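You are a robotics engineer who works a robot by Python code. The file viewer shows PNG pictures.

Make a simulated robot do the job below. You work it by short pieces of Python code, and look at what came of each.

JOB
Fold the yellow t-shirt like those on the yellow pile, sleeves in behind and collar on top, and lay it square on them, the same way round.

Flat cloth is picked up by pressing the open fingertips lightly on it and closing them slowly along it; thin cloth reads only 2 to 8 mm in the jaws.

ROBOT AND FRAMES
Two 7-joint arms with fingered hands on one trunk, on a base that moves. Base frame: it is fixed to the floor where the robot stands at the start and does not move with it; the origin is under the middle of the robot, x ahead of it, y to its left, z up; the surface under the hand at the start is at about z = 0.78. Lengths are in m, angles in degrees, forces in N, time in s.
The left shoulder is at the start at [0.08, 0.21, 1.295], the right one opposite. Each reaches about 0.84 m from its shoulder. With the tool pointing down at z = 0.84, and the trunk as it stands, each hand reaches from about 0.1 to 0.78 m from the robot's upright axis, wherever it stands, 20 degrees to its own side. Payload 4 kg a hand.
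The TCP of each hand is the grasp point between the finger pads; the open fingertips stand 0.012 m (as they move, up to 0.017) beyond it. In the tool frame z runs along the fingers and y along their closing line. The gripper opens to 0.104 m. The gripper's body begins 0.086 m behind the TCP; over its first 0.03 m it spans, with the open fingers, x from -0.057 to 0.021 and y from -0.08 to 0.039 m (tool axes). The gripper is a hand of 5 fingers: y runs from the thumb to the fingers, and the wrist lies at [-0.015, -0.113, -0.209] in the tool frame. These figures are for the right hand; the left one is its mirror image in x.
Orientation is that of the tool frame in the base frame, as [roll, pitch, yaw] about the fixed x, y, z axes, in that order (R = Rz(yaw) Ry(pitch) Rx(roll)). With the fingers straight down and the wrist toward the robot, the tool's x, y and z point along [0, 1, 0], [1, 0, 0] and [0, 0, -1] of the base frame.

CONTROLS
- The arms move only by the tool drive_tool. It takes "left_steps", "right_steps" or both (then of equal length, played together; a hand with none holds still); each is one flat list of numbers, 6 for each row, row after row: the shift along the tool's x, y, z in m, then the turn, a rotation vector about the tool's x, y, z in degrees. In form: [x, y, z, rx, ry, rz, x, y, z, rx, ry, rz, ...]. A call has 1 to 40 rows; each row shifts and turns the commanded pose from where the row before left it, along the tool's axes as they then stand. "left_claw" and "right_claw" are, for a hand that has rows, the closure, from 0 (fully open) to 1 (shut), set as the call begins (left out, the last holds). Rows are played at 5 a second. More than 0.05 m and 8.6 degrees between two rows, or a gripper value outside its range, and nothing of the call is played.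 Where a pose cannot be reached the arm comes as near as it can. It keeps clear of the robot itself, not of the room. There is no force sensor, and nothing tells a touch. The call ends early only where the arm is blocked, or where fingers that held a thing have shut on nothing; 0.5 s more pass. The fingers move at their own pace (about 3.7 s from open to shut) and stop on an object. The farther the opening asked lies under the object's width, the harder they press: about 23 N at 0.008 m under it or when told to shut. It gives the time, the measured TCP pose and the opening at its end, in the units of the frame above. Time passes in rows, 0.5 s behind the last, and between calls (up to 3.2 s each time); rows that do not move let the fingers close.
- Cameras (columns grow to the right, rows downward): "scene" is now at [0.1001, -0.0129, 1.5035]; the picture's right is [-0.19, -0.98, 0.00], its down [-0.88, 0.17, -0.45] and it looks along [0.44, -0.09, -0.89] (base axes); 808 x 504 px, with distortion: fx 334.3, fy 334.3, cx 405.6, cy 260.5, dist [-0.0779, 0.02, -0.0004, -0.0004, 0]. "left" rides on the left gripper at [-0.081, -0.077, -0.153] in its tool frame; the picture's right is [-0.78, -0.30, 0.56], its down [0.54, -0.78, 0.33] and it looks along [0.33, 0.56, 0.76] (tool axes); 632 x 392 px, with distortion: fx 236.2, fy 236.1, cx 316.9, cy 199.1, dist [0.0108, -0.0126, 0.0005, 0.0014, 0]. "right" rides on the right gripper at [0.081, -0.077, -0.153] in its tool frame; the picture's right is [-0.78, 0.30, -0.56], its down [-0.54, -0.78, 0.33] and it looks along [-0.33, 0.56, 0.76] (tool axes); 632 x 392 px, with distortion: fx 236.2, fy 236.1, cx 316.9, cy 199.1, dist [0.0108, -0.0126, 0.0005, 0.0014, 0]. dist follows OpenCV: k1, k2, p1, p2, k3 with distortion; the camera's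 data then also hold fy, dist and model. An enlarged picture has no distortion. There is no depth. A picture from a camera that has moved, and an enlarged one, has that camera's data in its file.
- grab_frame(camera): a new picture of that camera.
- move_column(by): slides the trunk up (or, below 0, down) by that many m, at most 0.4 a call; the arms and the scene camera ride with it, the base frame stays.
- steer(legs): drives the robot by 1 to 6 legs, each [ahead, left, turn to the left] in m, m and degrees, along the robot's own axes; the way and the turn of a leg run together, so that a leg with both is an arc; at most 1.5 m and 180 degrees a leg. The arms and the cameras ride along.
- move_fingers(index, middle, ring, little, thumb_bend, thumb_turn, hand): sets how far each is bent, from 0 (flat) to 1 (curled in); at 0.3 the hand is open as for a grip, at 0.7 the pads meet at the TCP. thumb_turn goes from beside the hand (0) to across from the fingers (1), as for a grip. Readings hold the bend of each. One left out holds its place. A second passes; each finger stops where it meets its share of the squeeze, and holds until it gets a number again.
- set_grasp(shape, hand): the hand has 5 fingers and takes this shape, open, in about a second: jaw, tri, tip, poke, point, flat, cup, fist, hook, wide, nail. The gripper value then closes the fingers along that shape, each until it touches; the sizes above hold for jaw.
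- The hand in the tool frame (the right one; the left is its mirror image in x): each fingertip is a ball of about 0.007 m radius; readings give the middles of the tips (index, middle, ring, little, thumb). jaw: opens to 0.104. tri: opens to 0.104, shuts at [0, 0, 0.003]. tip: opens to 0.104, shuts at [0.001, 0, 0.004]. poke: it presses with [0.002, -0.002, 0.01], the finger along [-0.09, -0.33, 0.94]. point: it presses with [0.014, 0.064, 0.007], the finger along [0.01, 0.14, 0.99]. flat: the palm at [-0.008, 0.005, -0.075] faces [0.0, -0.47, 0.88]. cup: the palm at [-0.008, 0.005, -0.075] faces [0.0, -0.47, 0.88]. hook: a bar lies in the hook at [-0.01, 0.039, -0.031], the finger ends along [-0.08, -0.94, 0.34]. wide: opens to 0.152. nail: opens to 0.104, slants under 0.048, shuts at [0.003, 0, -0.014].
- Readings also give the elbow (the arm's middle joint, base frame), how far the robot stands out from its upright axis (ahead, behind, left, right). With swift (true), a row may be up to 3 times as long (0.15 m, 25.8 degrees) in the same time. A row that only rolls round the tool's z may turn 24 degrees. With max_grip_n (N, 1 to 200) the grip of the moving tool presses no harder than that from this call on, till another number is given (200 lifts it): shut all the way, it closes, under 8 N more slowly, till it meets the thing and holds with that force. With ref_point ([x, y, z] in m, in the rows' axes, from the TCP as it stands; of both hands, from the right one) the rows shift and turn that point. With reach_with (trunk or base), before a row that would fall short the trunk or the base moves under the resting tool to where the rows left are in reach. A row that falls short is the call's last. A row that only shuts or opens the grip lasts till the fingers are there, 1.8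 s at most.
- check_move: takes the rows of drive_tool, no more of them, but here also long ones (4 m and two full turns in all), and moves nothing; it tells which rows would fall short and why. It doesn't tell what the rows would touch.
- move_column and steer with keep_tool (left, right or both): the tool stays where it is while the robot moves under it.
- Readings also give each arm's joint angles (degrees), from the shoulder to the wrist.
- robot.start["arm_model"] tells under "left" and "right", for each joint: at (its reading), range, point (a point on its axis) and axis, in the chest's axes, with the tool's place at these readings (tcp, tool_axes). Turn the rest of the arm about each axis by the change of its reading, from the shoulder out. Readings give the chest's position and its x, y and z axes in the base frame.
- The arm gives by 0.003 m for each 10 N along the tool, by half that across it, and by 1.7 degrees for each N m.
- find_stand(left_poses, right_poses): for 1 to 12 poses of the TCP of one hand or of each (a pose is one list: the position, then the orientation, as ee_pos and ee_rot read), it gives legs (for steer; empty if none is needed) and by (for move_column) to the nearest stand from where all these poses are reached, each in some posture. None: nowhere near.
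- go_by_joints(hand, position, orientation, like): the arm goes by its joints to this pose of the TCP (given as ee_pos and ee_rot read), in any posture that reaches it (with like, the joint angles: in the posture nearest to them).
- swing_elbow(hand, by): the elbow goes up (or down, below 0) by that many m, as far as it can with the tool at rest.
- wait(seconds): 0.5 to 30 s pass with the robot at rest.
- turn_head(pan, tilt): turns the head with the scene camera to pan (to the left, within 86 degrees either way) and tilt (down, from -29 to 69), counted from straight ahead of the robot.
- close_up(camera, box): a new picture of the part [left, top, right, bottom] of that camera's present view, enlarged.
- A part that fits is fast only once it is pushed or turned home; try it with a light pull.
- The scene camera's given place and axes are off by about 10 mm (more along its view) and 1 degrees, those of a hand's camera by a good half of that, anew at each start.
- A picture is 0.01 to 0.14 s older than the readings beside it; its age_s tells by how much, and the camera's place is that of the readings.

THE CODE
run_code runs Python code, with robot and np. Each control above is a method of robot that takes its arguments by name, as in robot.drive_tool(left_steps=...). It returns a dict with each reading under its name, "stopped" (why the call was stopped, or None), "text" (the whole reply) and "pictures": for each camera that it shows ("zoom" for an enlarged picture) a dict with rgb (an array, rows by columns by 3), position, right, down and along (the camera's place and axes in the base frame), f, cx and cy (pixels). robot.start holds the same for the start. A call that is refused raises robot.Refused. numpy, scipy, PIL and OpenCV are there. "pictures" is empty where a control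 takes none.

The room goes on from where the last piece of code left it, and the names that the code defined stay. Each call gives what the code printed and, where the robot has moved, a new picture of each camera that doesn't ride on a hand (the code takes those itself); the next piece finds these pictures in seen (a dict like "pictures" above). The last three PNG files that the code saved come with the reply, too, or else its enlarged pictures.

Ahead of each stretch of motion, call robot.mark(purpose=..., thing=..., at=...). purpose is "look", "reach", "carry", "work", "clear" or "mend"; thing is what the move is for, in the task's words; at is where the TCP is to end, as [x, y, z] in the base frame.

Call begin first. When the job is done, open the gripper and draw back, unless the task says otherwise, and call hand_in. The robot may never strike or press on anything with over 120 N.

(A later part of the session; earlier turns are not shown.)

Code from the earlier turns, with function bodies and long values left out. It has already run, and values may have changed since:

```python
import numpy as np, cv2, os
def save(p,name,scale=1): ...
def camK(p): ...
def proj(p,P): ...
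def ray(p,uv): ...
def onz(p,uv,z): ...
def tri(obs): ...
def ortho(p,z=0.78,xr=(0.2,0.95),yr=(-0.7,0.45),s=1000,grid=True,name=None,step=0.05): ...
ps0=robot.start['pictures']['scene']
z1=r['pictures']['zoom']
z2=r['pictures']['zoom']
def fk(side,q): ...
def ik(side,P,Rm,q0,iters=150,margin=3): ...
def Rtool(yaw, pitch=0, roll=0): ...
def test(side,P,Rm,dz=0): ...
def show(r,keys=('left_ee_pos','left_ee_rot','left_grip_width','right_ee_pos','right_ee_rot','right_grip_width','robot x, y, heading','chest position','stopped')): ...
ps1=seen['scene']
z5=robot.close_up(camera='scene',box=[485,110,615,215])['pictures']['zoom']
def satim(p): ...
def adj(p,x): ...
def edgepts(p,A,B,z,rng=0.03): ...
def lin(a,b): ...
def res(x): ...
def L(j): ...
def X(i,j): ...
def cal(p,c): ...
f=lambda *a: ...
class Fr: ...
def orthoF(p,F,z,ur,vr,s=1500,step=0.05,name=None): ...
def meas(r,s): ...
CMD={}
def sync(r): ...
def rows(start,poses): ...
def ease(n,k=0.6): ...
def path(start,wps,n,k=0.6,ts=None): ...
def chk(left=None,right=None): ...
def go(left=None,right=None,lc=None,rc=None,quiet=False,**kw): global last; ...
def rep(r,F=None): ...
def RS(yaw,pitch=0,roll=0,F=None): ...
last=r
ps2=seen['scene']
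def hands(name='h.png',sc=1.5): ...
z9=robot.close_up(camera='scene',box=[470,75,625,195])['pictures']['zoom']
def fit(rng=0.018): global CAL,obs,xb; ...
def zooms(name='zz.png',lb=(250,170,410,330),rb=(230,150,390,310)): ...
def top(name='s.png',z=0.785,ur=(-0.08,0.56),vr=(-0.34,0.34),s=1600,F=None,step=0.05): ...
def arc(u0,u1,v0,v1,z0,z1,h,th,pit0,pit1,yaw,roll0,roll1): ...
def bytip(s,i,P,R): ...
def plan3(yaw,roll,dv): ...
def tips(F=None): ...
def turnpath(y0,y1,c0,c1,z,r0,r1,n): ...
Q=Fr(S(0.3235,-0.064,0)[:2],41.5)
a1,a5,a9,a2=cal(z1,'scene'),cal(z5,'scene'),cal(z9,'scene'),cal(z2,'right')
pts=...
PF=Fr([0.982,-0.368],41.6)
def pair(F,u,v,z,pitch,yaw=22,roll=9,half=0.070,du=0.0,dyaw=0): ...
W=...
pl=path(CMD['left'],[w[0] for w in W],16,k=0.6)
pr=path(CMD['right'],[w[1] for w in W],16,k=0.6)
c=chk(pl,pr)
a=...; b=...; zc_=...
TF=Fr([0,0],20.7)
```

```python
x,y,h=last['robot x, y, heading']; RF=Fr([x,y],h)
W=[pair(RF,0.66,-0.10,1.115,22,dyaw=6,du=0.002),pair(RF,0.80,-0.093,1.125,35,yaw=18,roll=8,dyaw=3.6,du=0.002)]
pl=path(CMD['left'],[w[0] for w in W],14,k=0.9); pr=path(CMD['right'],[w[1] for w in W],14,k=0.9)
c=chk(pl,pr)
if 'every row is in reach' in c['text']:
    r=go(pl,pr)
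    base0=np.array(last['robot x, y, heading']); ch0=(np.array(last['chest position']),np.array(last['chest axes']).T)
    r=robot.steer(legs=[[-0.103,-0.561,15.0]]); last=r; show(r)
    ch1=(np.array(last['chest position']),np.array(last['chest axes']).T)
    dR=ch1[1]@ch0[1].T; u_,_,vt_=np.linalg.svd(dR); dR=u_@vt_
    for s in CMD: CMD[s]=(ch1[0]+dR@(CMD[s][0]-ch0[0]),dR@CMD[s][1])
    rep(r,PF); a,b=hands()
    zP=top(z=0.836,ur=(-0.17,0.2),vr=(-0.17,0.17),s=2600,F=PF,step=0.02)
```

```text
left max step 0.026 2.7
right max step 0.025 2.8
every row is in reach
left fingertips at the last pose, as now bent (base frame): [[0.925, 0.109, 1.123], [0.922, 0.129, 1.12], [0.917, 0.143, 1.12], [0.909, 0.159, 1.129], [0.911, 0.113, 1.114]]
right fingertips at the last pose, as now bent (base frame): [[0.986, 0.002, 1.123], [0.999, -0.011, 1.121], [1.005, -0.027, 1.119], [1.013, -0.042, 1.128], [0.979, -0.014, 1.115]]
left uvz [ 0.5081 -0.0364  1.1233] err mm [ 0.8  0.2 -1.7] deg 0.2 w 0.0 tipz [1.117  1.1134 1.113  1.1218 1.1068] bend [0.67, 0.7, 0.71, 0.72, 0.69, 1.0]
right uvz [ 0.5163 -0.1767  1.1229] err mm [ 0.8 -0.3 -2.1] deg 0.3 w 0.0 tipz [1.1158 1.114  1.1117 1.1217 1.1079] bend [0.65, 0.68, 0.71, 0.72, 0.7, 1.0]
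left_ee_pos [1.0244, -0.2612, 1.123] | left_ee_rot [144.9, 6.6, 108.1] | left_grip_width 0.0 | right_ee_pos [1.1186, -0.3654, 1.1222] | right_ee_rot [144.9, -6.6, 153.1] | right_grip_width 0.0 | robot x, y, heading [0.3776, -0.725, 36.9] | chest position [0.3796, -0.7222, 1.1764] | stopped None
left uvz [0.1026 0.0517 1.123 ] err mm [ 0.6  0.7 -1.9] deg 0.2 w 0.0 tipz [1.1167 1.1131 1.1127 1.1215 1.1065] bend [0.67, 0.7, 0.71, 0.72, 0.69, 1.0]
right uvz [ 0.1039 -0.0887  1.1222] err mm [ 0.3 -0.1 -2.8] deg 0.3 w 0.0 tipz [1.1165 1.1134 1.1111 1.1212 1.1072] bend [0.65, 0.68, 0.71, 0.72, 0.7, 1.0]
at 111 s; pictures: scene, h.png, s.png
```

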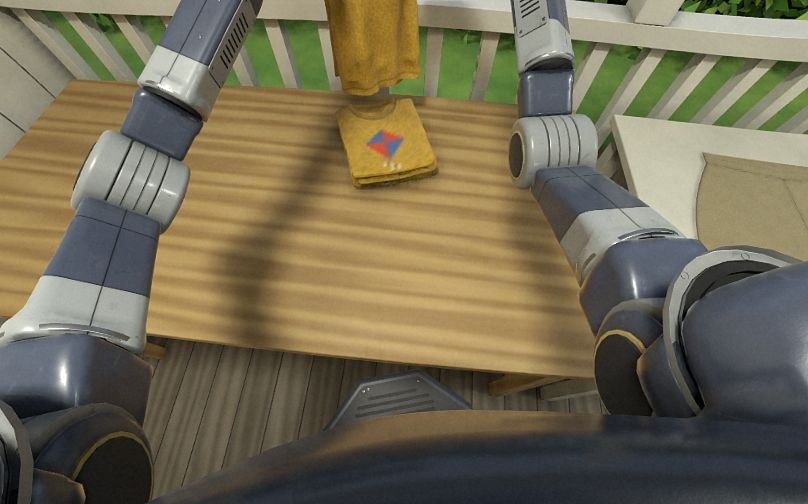

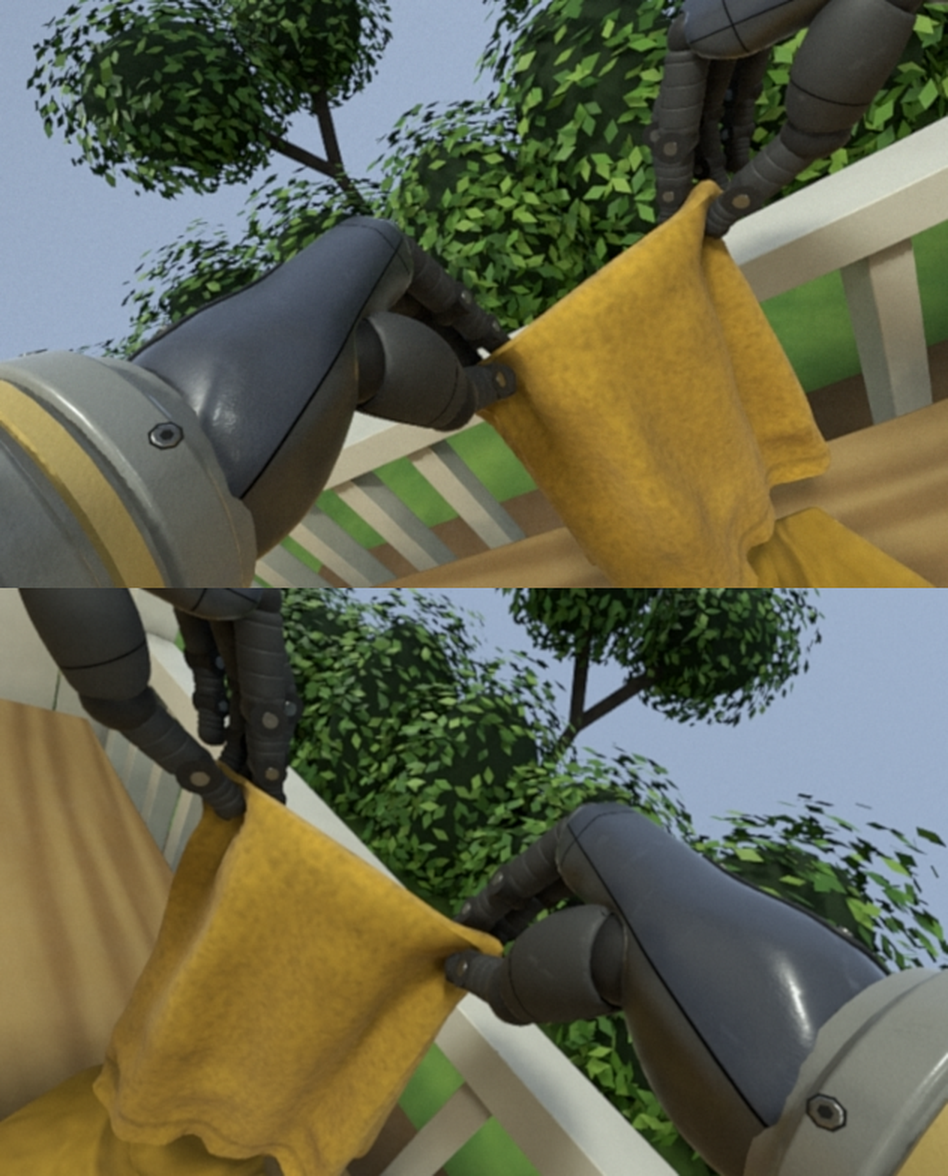

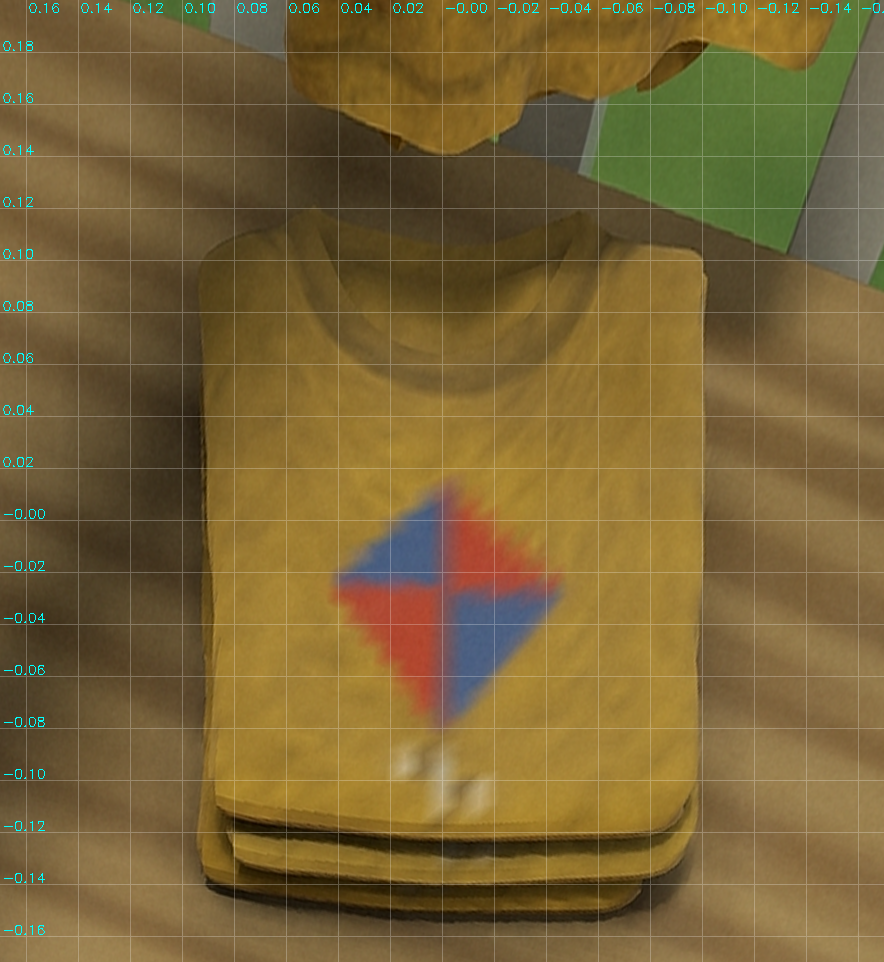

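```python
PF=Fr(PF(0,-0.005,0)[:2],41.9)
def pp(u,z,pitch,yaw=18): return pair(PF,u,0,z,pitch,yaw=yaw,roll=8,du=0.0015)
W=[pp(0.150,1.095,36),pp(0.150,1.062,37),pp(0.10,1.050,38),pp(0.045,1.022,40)]
ts=[0,0.3,0.5,0.75,1]
pl=path(CMD['left'],[w[0] for w in W],14,k=0.4,ts=ts); pr=path(CMD['right'],[w[1] for w in W],14,k=0.4,ts=ts)
W2=[pp(-0.015,0.975,42),pp(-0.068,0.915,45),pp(-0.102,0.860,48)]
pl2=path(pl[-1],[w[0] for w in W2],14,k=0.6); pr2=path(pr[-1],[w[1] for w in W2],14,k=0.6)
robot.mark(purpose='carry',thing='lay the folded yellow t-shirt on the yellow pile',at=list(pr2[-1][0]))
c=chk(pl+pl2,pr+pr2)
if 'every row is in reach' in c['text']:
    r=go(pl,pr,quiet=True); rep(r,PF); a,b=hands()
    zc_=robot.close_up(camera='scene',box=[290,20,480,200])['pictures']['zoom']; save(zc_,'zc.png',1.6)
```

```text
left max step 0.021 0.8
right max step 0.021 0.8
every row is in reach
left fingertips at the last pose, as now bent (base frame): [[0.87, -0.392, 0.86], [0.863, -0.374, 0.857], [0.854, -0.361, 0.856], [0.84, -0.349, 0.864], [0.857, -0.392, 0.848]]
right fingertips at the last pose, as now bent (base frame): [[0.955, -0.479, 0.862], [0.971, -0.487, 0.859], [0.982, -0.502, 0.855], [0.991, -0.516, 0.863], [0.953, -0.495, 0.849]]
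left uvz [0.0432 0.0701 1.0204] err mm [-0.2 -0.1 -1.6] deg 0.2 w 0.0 tipz [1.0146 1.0112 1.0104 1.0187 1.0033] bend [0.67, 0.7, 0.71, 0.72, 0.69, 1.0]
right uvz [ 0.0457 -0.0701  1.019 ] err mm [-0.5 -0.6 -3. ] deg 0.5 w 0.0 tipz [1.0142 1.011  1.008  1.0175 1.0038] bend [0.65, 0.68, 0.72, 0.72, 0.7, 1.0]
at 115 s; pictures: scene, h.png, zc.png
```

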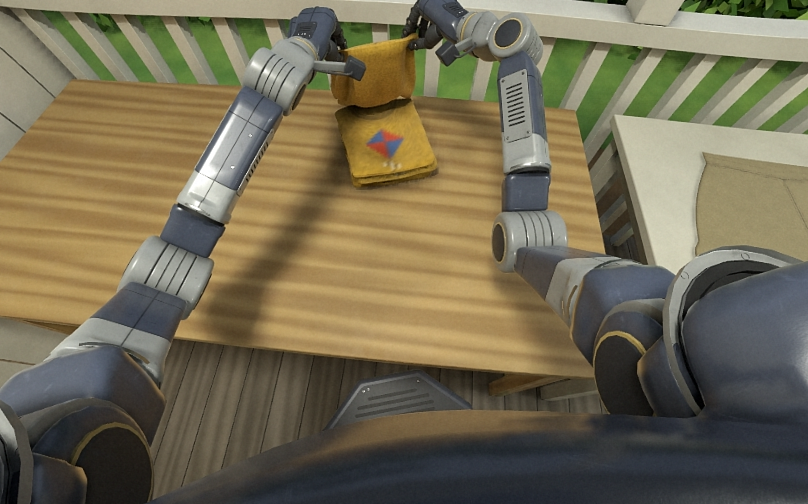

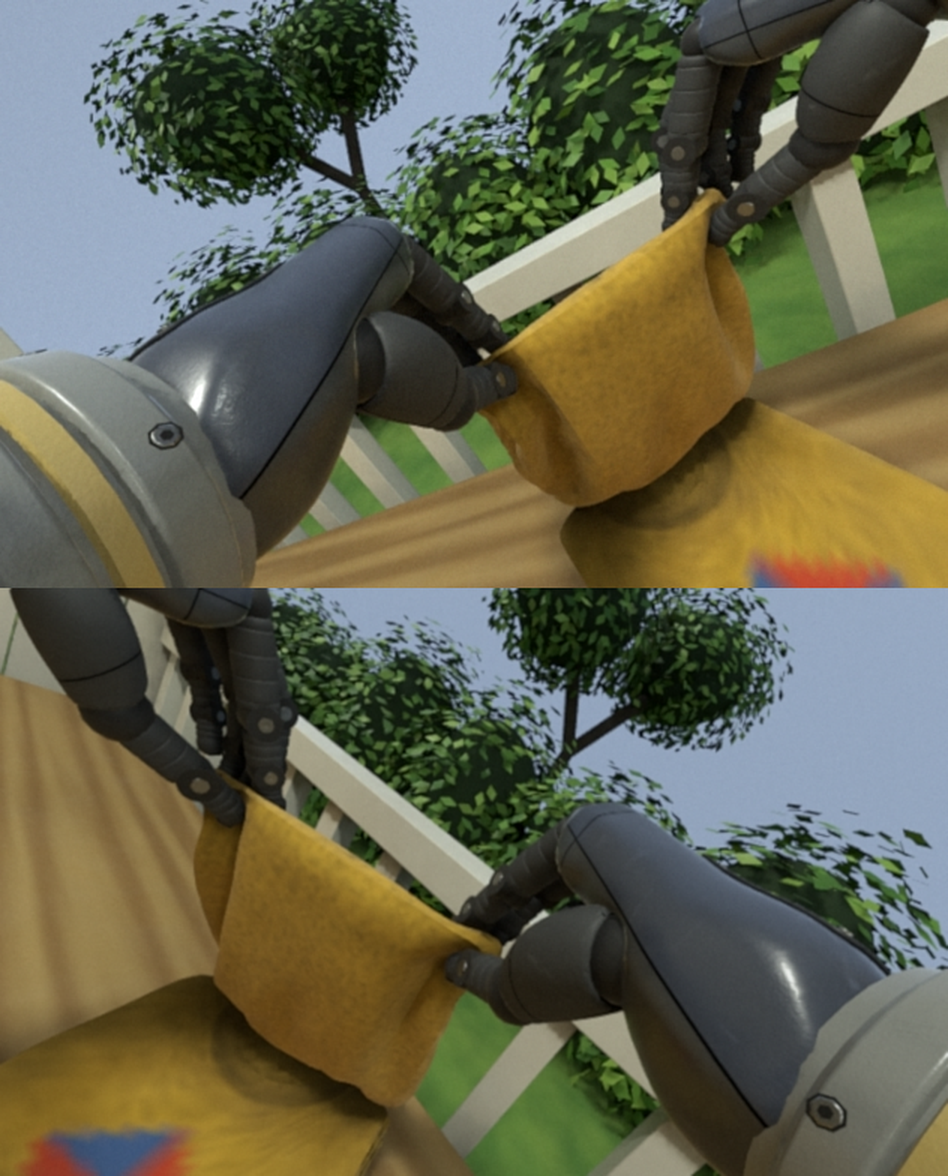

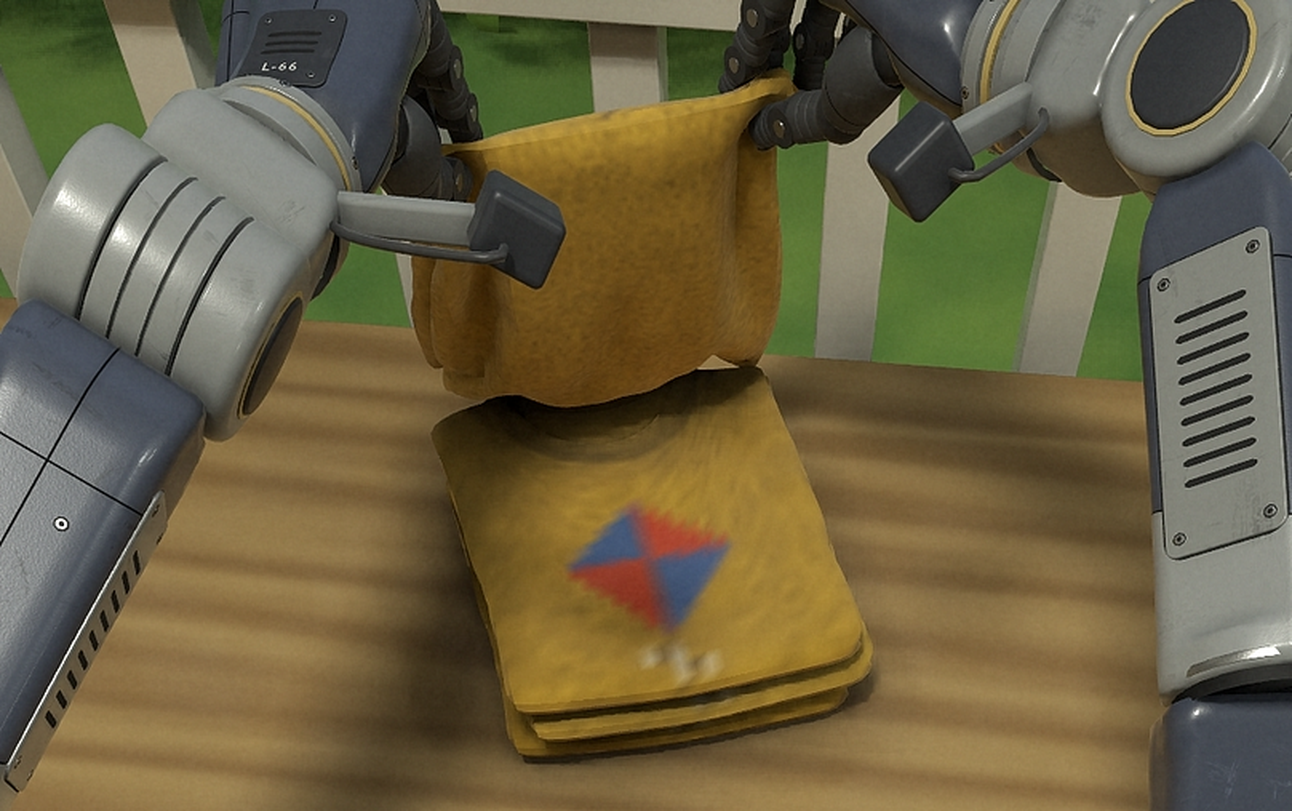

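```python
r=go(pl2,pr2,quiet=True); rep(r,PF); tips(PF); a,b=hands()
zP=top(z=0.855,ur=(-0.19,0.2),vr=(-0.17,0.17),s=2500,F=PF,step=0.02)
```

```text
left uvz [-0.1041  0.0706  0.8607] err mm [-0.8  0.1  0.7] deg 0.3 w 0.0 tipz [0.8559 0.8525 0.8513 0.8584 0.8428] bend [0.67, 0.7, 0.71, 0.72, 0.69, 1.0]
right uvz [-0.1016 -0.0693  0.8593] err mm [-1.3 -0.2 -0.7] deg 0.4 w 0.0 tipz [0.8559 0.8528 0.8489 0.8574 0.8433] bend [0.64, 0.67, 0.72, 0.72, 0.7, 1.0]
left [[-0.1, 0.062, 0.863], [-0.092, 0.079, 0.859], [-0.091, 0.095, 0.858], [-0.093, 0.114, 0.865], [-0.109, 0.071, 0.85]]
right [[-0.094, -0.06, 0.863], [-0.088, -0.077, 0.86], [-0.089, -0.095, 0.856], [-0.092, -0.112, 0.864], [-0.106, -0.07, 0.85]]
at 118 s; pictures: scene, h.png, s.png
```

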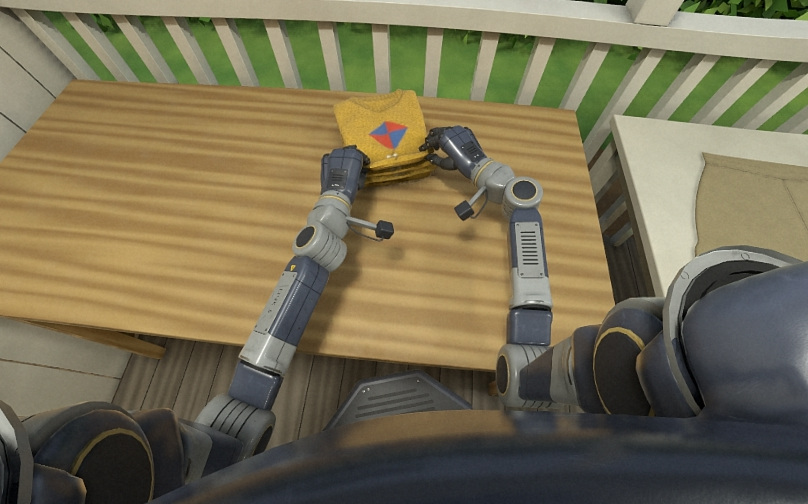

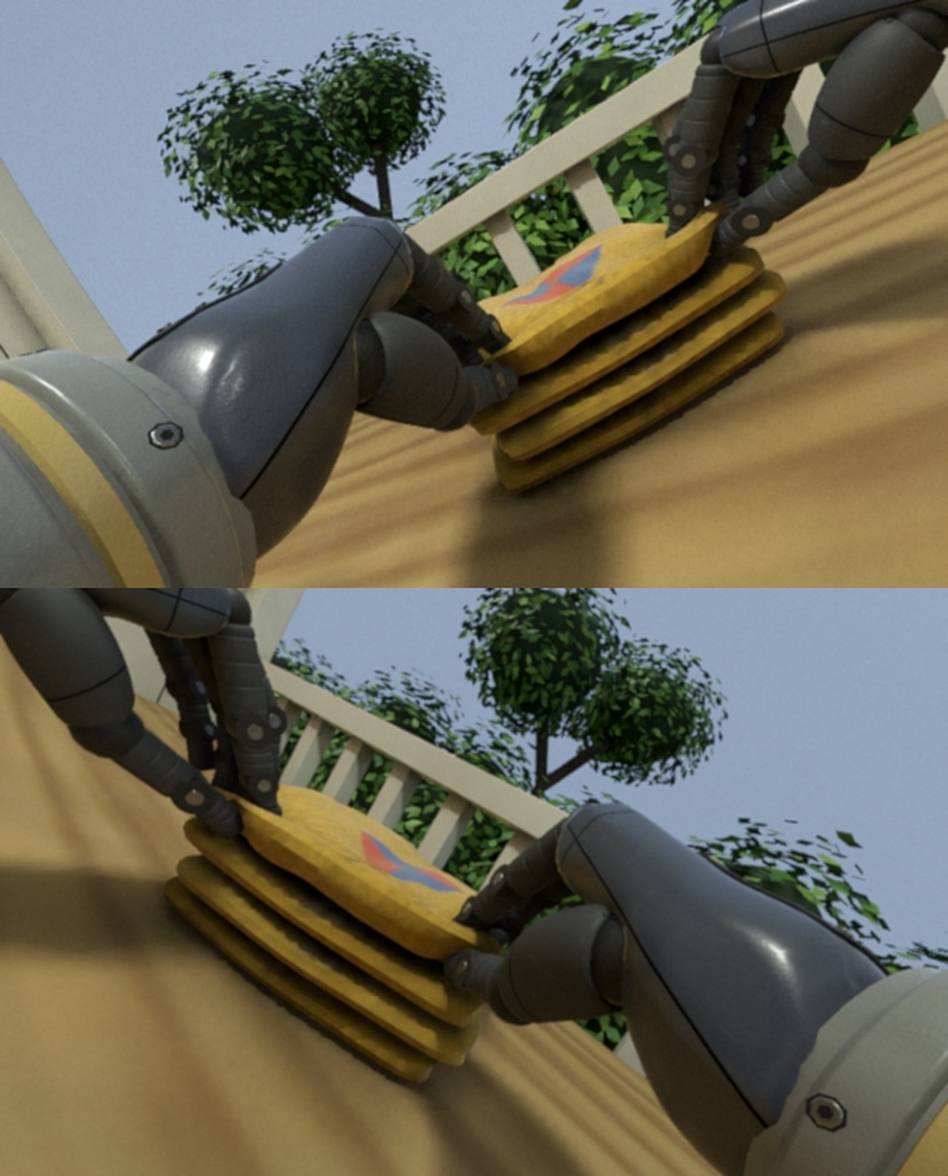

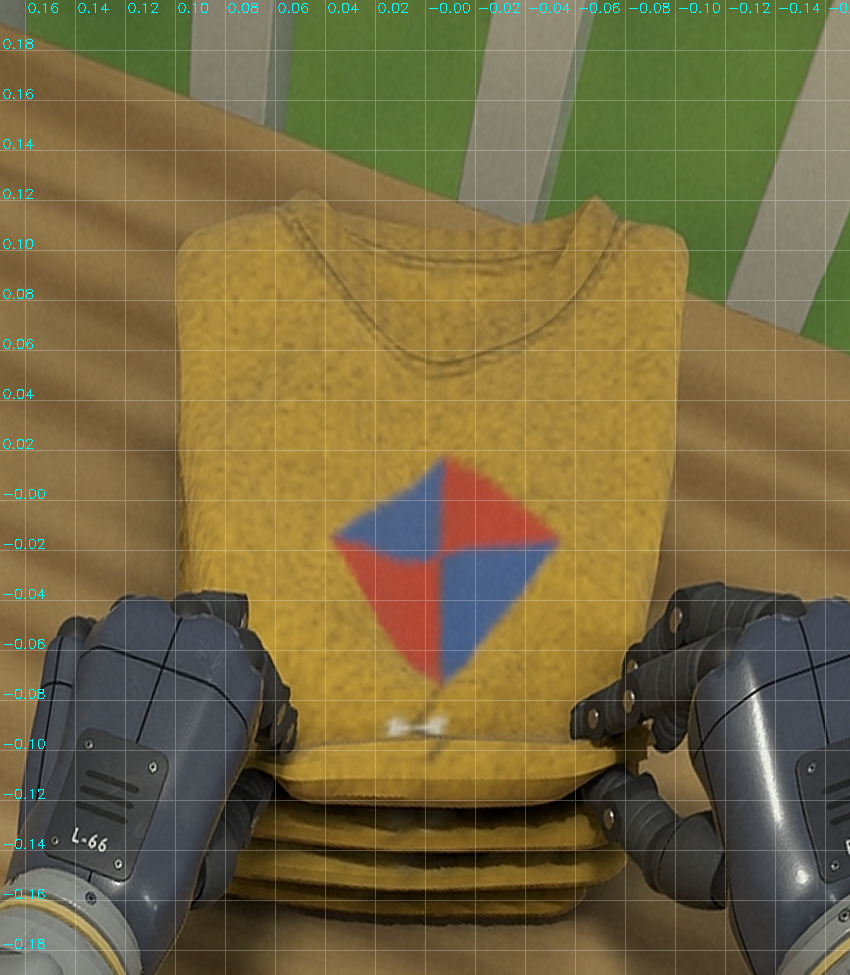

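```python
def off(s,dy,du,dz,dv=0):
    p,R=CMD[s]; return (p+R[:,1]*dy+np.r_[PF.u*du+PF.v*dv,dz],R)
P={}
for s,sg in (('left',1),('right',-1)):
    a1_=path(CMD[s],[off(s,0.017,-0.004,0.002)],6,k=0)
    a2_=path(a1_[-1],[off(s,0.019,-0.035,0.002,sg*0.008),off(s,0.019,-0.085,0.015,sg*0.025),off(s,0.019,-0.135,0.06,sg*0.07)],14,k=0.6,ts=[0,0.35,0.68,1])
    P[s]=a1_+a2_
robot.mark(purpose='clear',thing='folded yellow t-shirt on the yellow pile',at=list(P['right'][-1][0]))
c=chk(P['left'],P['right'])
if 'every row is in reach' in c['text']:
    r=go(P['left'],P['right'],lc=0.6,rc=0.6,quiet=True); rep(r,PF); a,b=hands()
    zP=top(z=0.858,ur=(-0.19,0.2),vr=(-0.17,0.17),s=2500,F=PF,step=0.02)
    zc_=robot.close_up(camera='scene',box=[315,75,460,200])['pictures']['zoom']; save(zc_,'zc.png',1.6)
```

```text
left max step 0.019 0.0
right max step 0.019 0.0
every row is in reach
left fingertips at the last pose, as now bent (base frame): [[0.735, -0.425, 0.935], [0.728, -0.406, 0.932], [0.718, -0.394, 0.93], [0.705, -0.382, 0.938], [0.722, -0.424, 0.922]]
right fingertips at the last pose, as now bent (base frame): [[0.908, -0.611, 0.936], [0.924, -0.619, 0.934], [0.934, -0.633, 0.929], [0.944, -0.648, 0.937], [0.906, -0.626, 0.924]]
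left uvz [-0.2262  0.1373  0.933 ] err mm [-0.6  1.1 -1.1] deg 0.3 w 0.0434 tipz [0.9445 0.9437 0.9445 0.9527 0.9018] bend [0.54, 0.54, 0.54, 0.54, 0.53, 1.0]
right uvz [-0.2241 -0.1353  0.9327] err mm [-1.   0.1 -1.4] deg 0.4 w 0.0427 tipz [0.9443 0.9428 0.9435 0.9522 0.9028] bend [0.54, 0.54, 0.54, 0.54, 0.53, 1.0]
at 123 s; pictures: scene, h.png, s.png, zc.png
```

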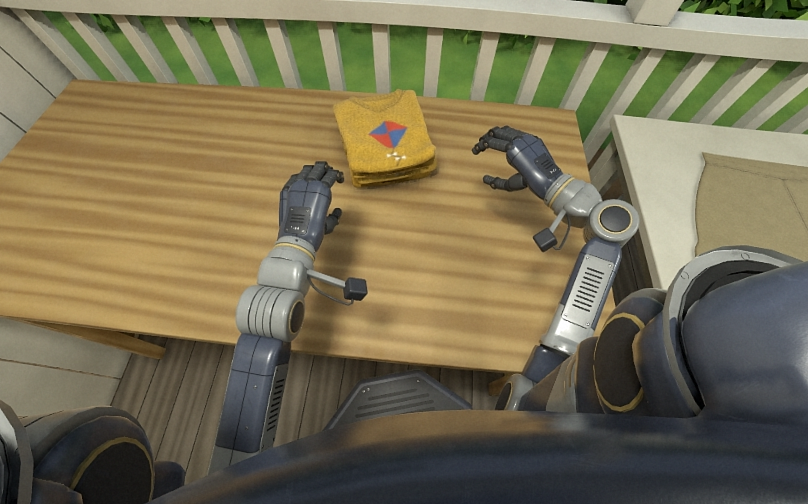

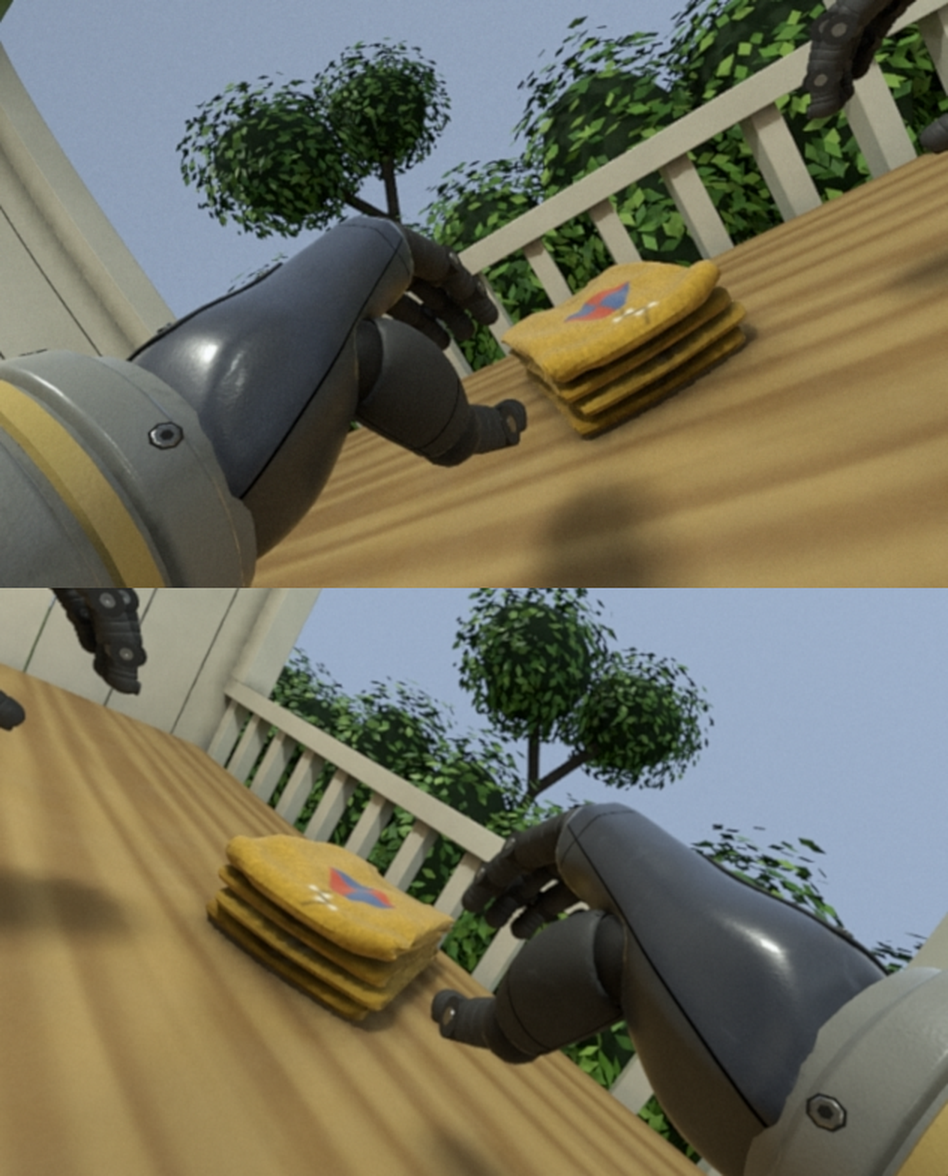

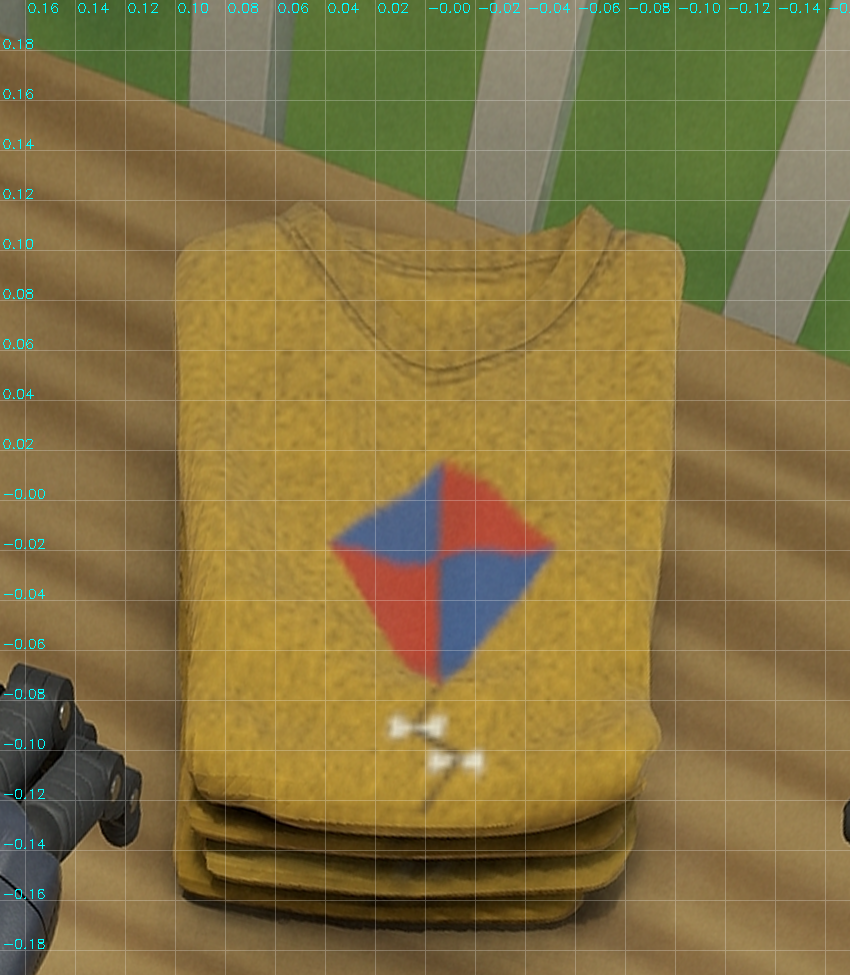

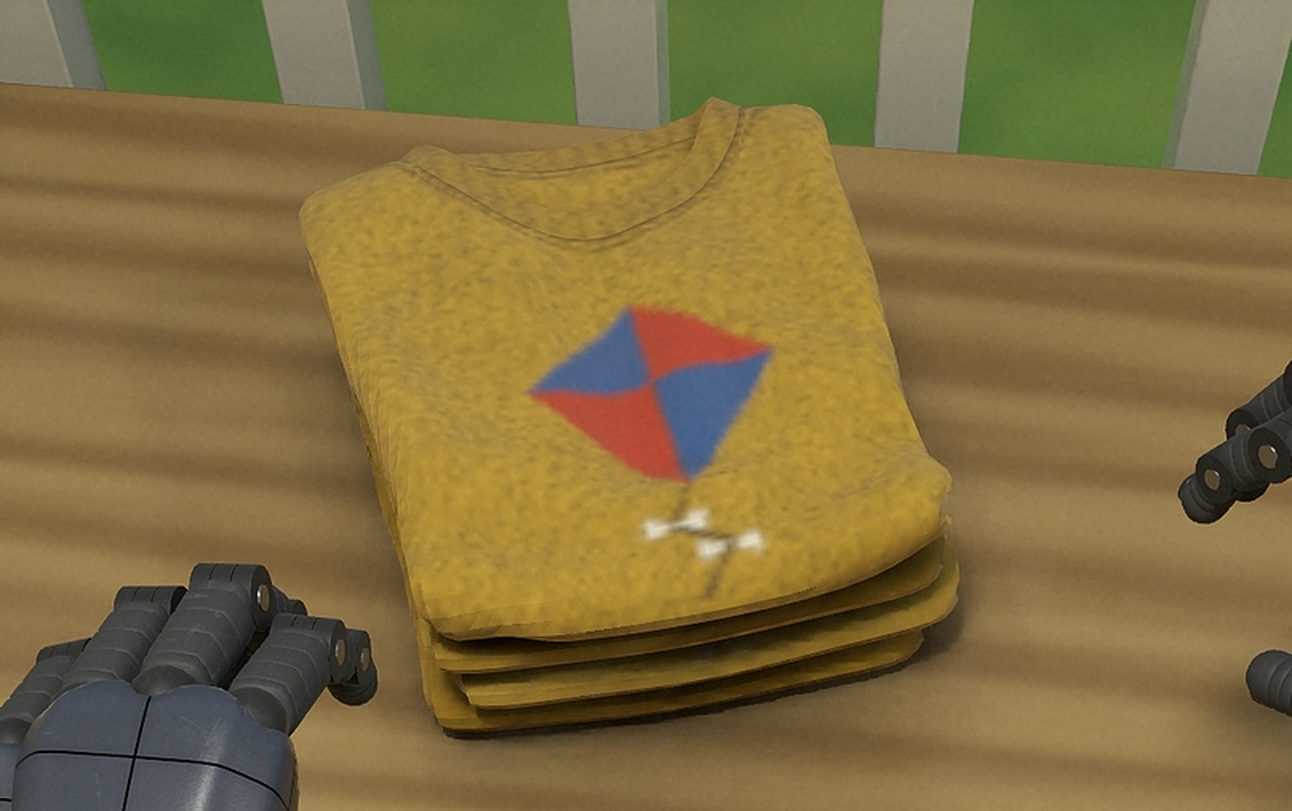

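```python
za=robot.close_up(camera='left',box=[325,165,505,300])['pictures']['zoom']; save(za,'za.png',2)
zb=robot.close_up(camera='right',box=[130,155,315,300])['pictures']['zoom']; save(zb,'zb.png',2)
```

```text
at 123 s; pictures: za.png, zb.png
```

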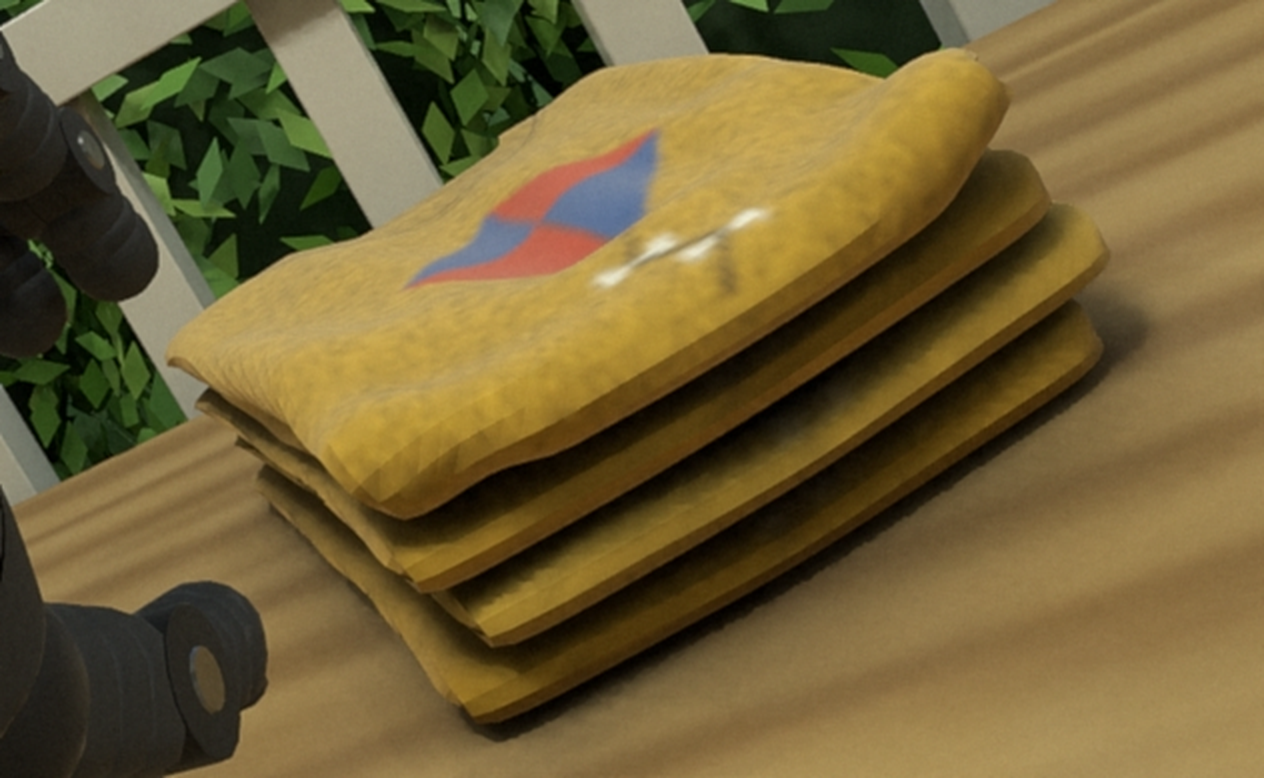

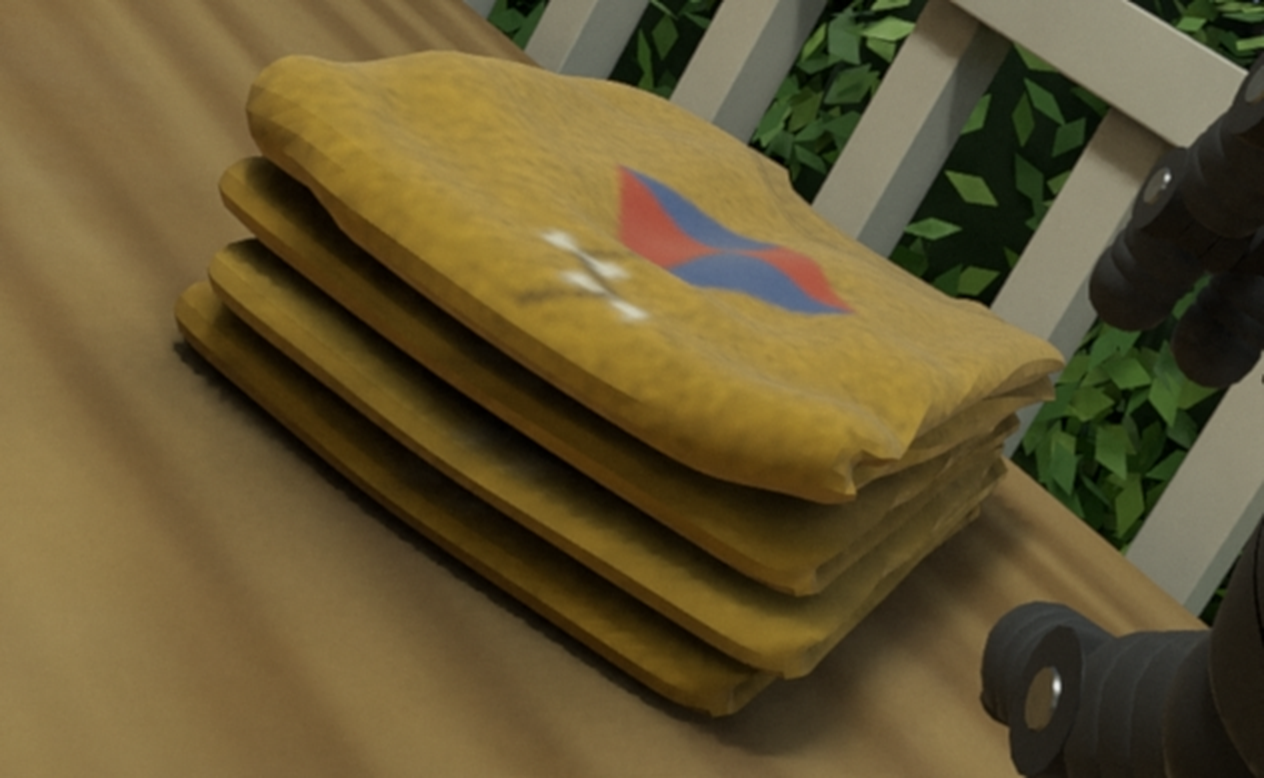

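```python
pl=path(CMD['left'],[(PF(-0.25,0.19,1.03),RS(-15,25,-4,PF))],11,k=0.8); pr=path(CMD['right'],[(PF(-0.22,-0.17,1.03),RS(15,25,4,PF))],11,k=0.8)
robot.mark(purpose='clear',thing='folded yellow t-shirt on the yellow pile',at=list(pr[-1][0]))
c=chk(pl,pr)
if 'every row is in reach' in c['text']:
    r=go(pl,pr,lc=0,rc=0,quiet=True); rep(r,PF)
    zP=top(z=0.858,ur=(-0.19,0.2),vr=(-0.17,0.17),s=2000,F=PF,step=0.02)
```

```text
left max step 0.014 3.0
right max step 0.013 3.0
every row is in reach
left fingertips at the last pose, as now bent (base frame): [[0.699, -0.39, 1.037], [0.691, -0.375, 1.037], [0.683, -0.361, 1.039], [0.673, -0.347, 1.05], [0.65, -0.408, 1.014]]
right fingertips at the last pose, as now bent (base frame): [[0.944, -0.62, 1.037], [0.958, -0.629, 1.036], [0.972, -0.637, 1.038], [0.983, -0.65, 1.049], [0.92, -0.666, 1.013]]
left uvz [-0.2496  0.1904  1.0287] err mm [ 0.   0.6 -1.3] deg 0.2 w 0.0986 tipz [1.0441 1.0425 1.0452 1.0597 0.9956] bend [0.3, 0.3, 0.3, 0.31, 0.33, 0.98]
right uvz [-0.221  -0.1692  1.0279] err mm [-1.3 -0.1 -2.1] deg 0.4 w 0.0979 tipz [1.0437 1.0421 1.044  1.0589 0.9954] bend [0.3, 0.3, 0.3, 0.31, 0.34, 0.97]
at 126 s; pictures: scene, s.png
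```

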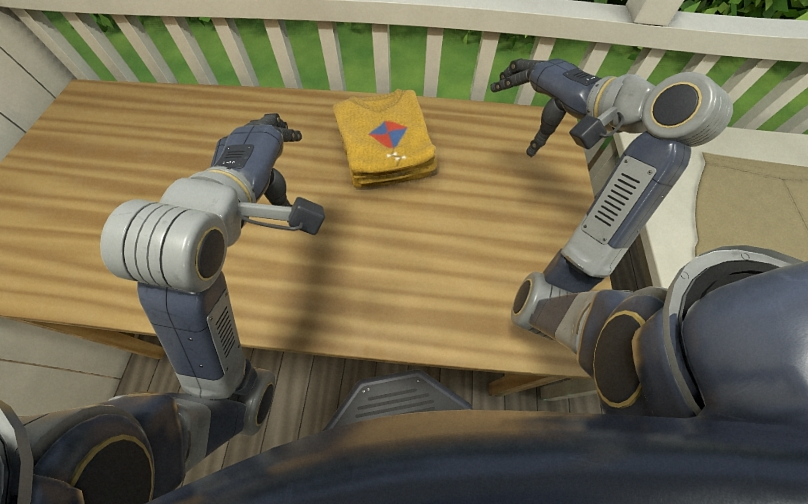

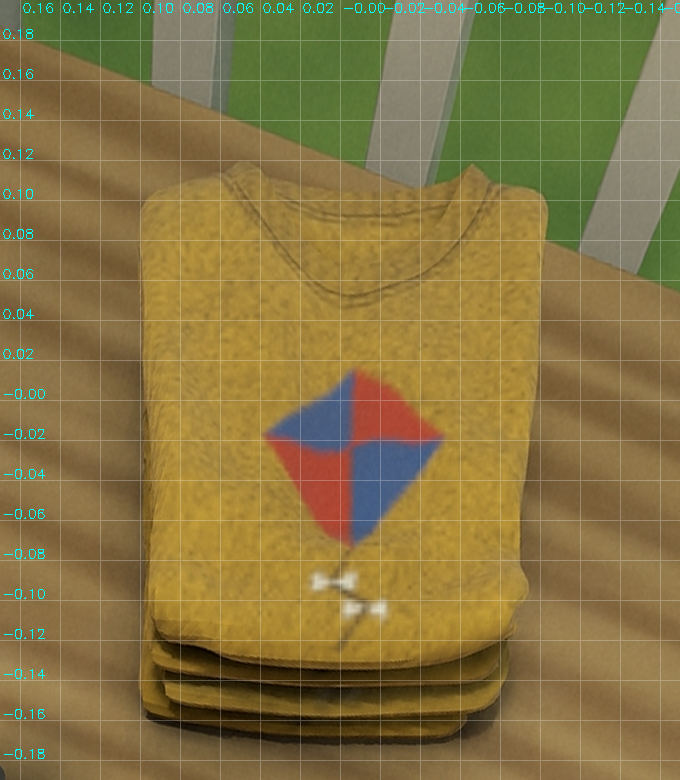

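Request:
hand_in()

```text
Handed in.
```

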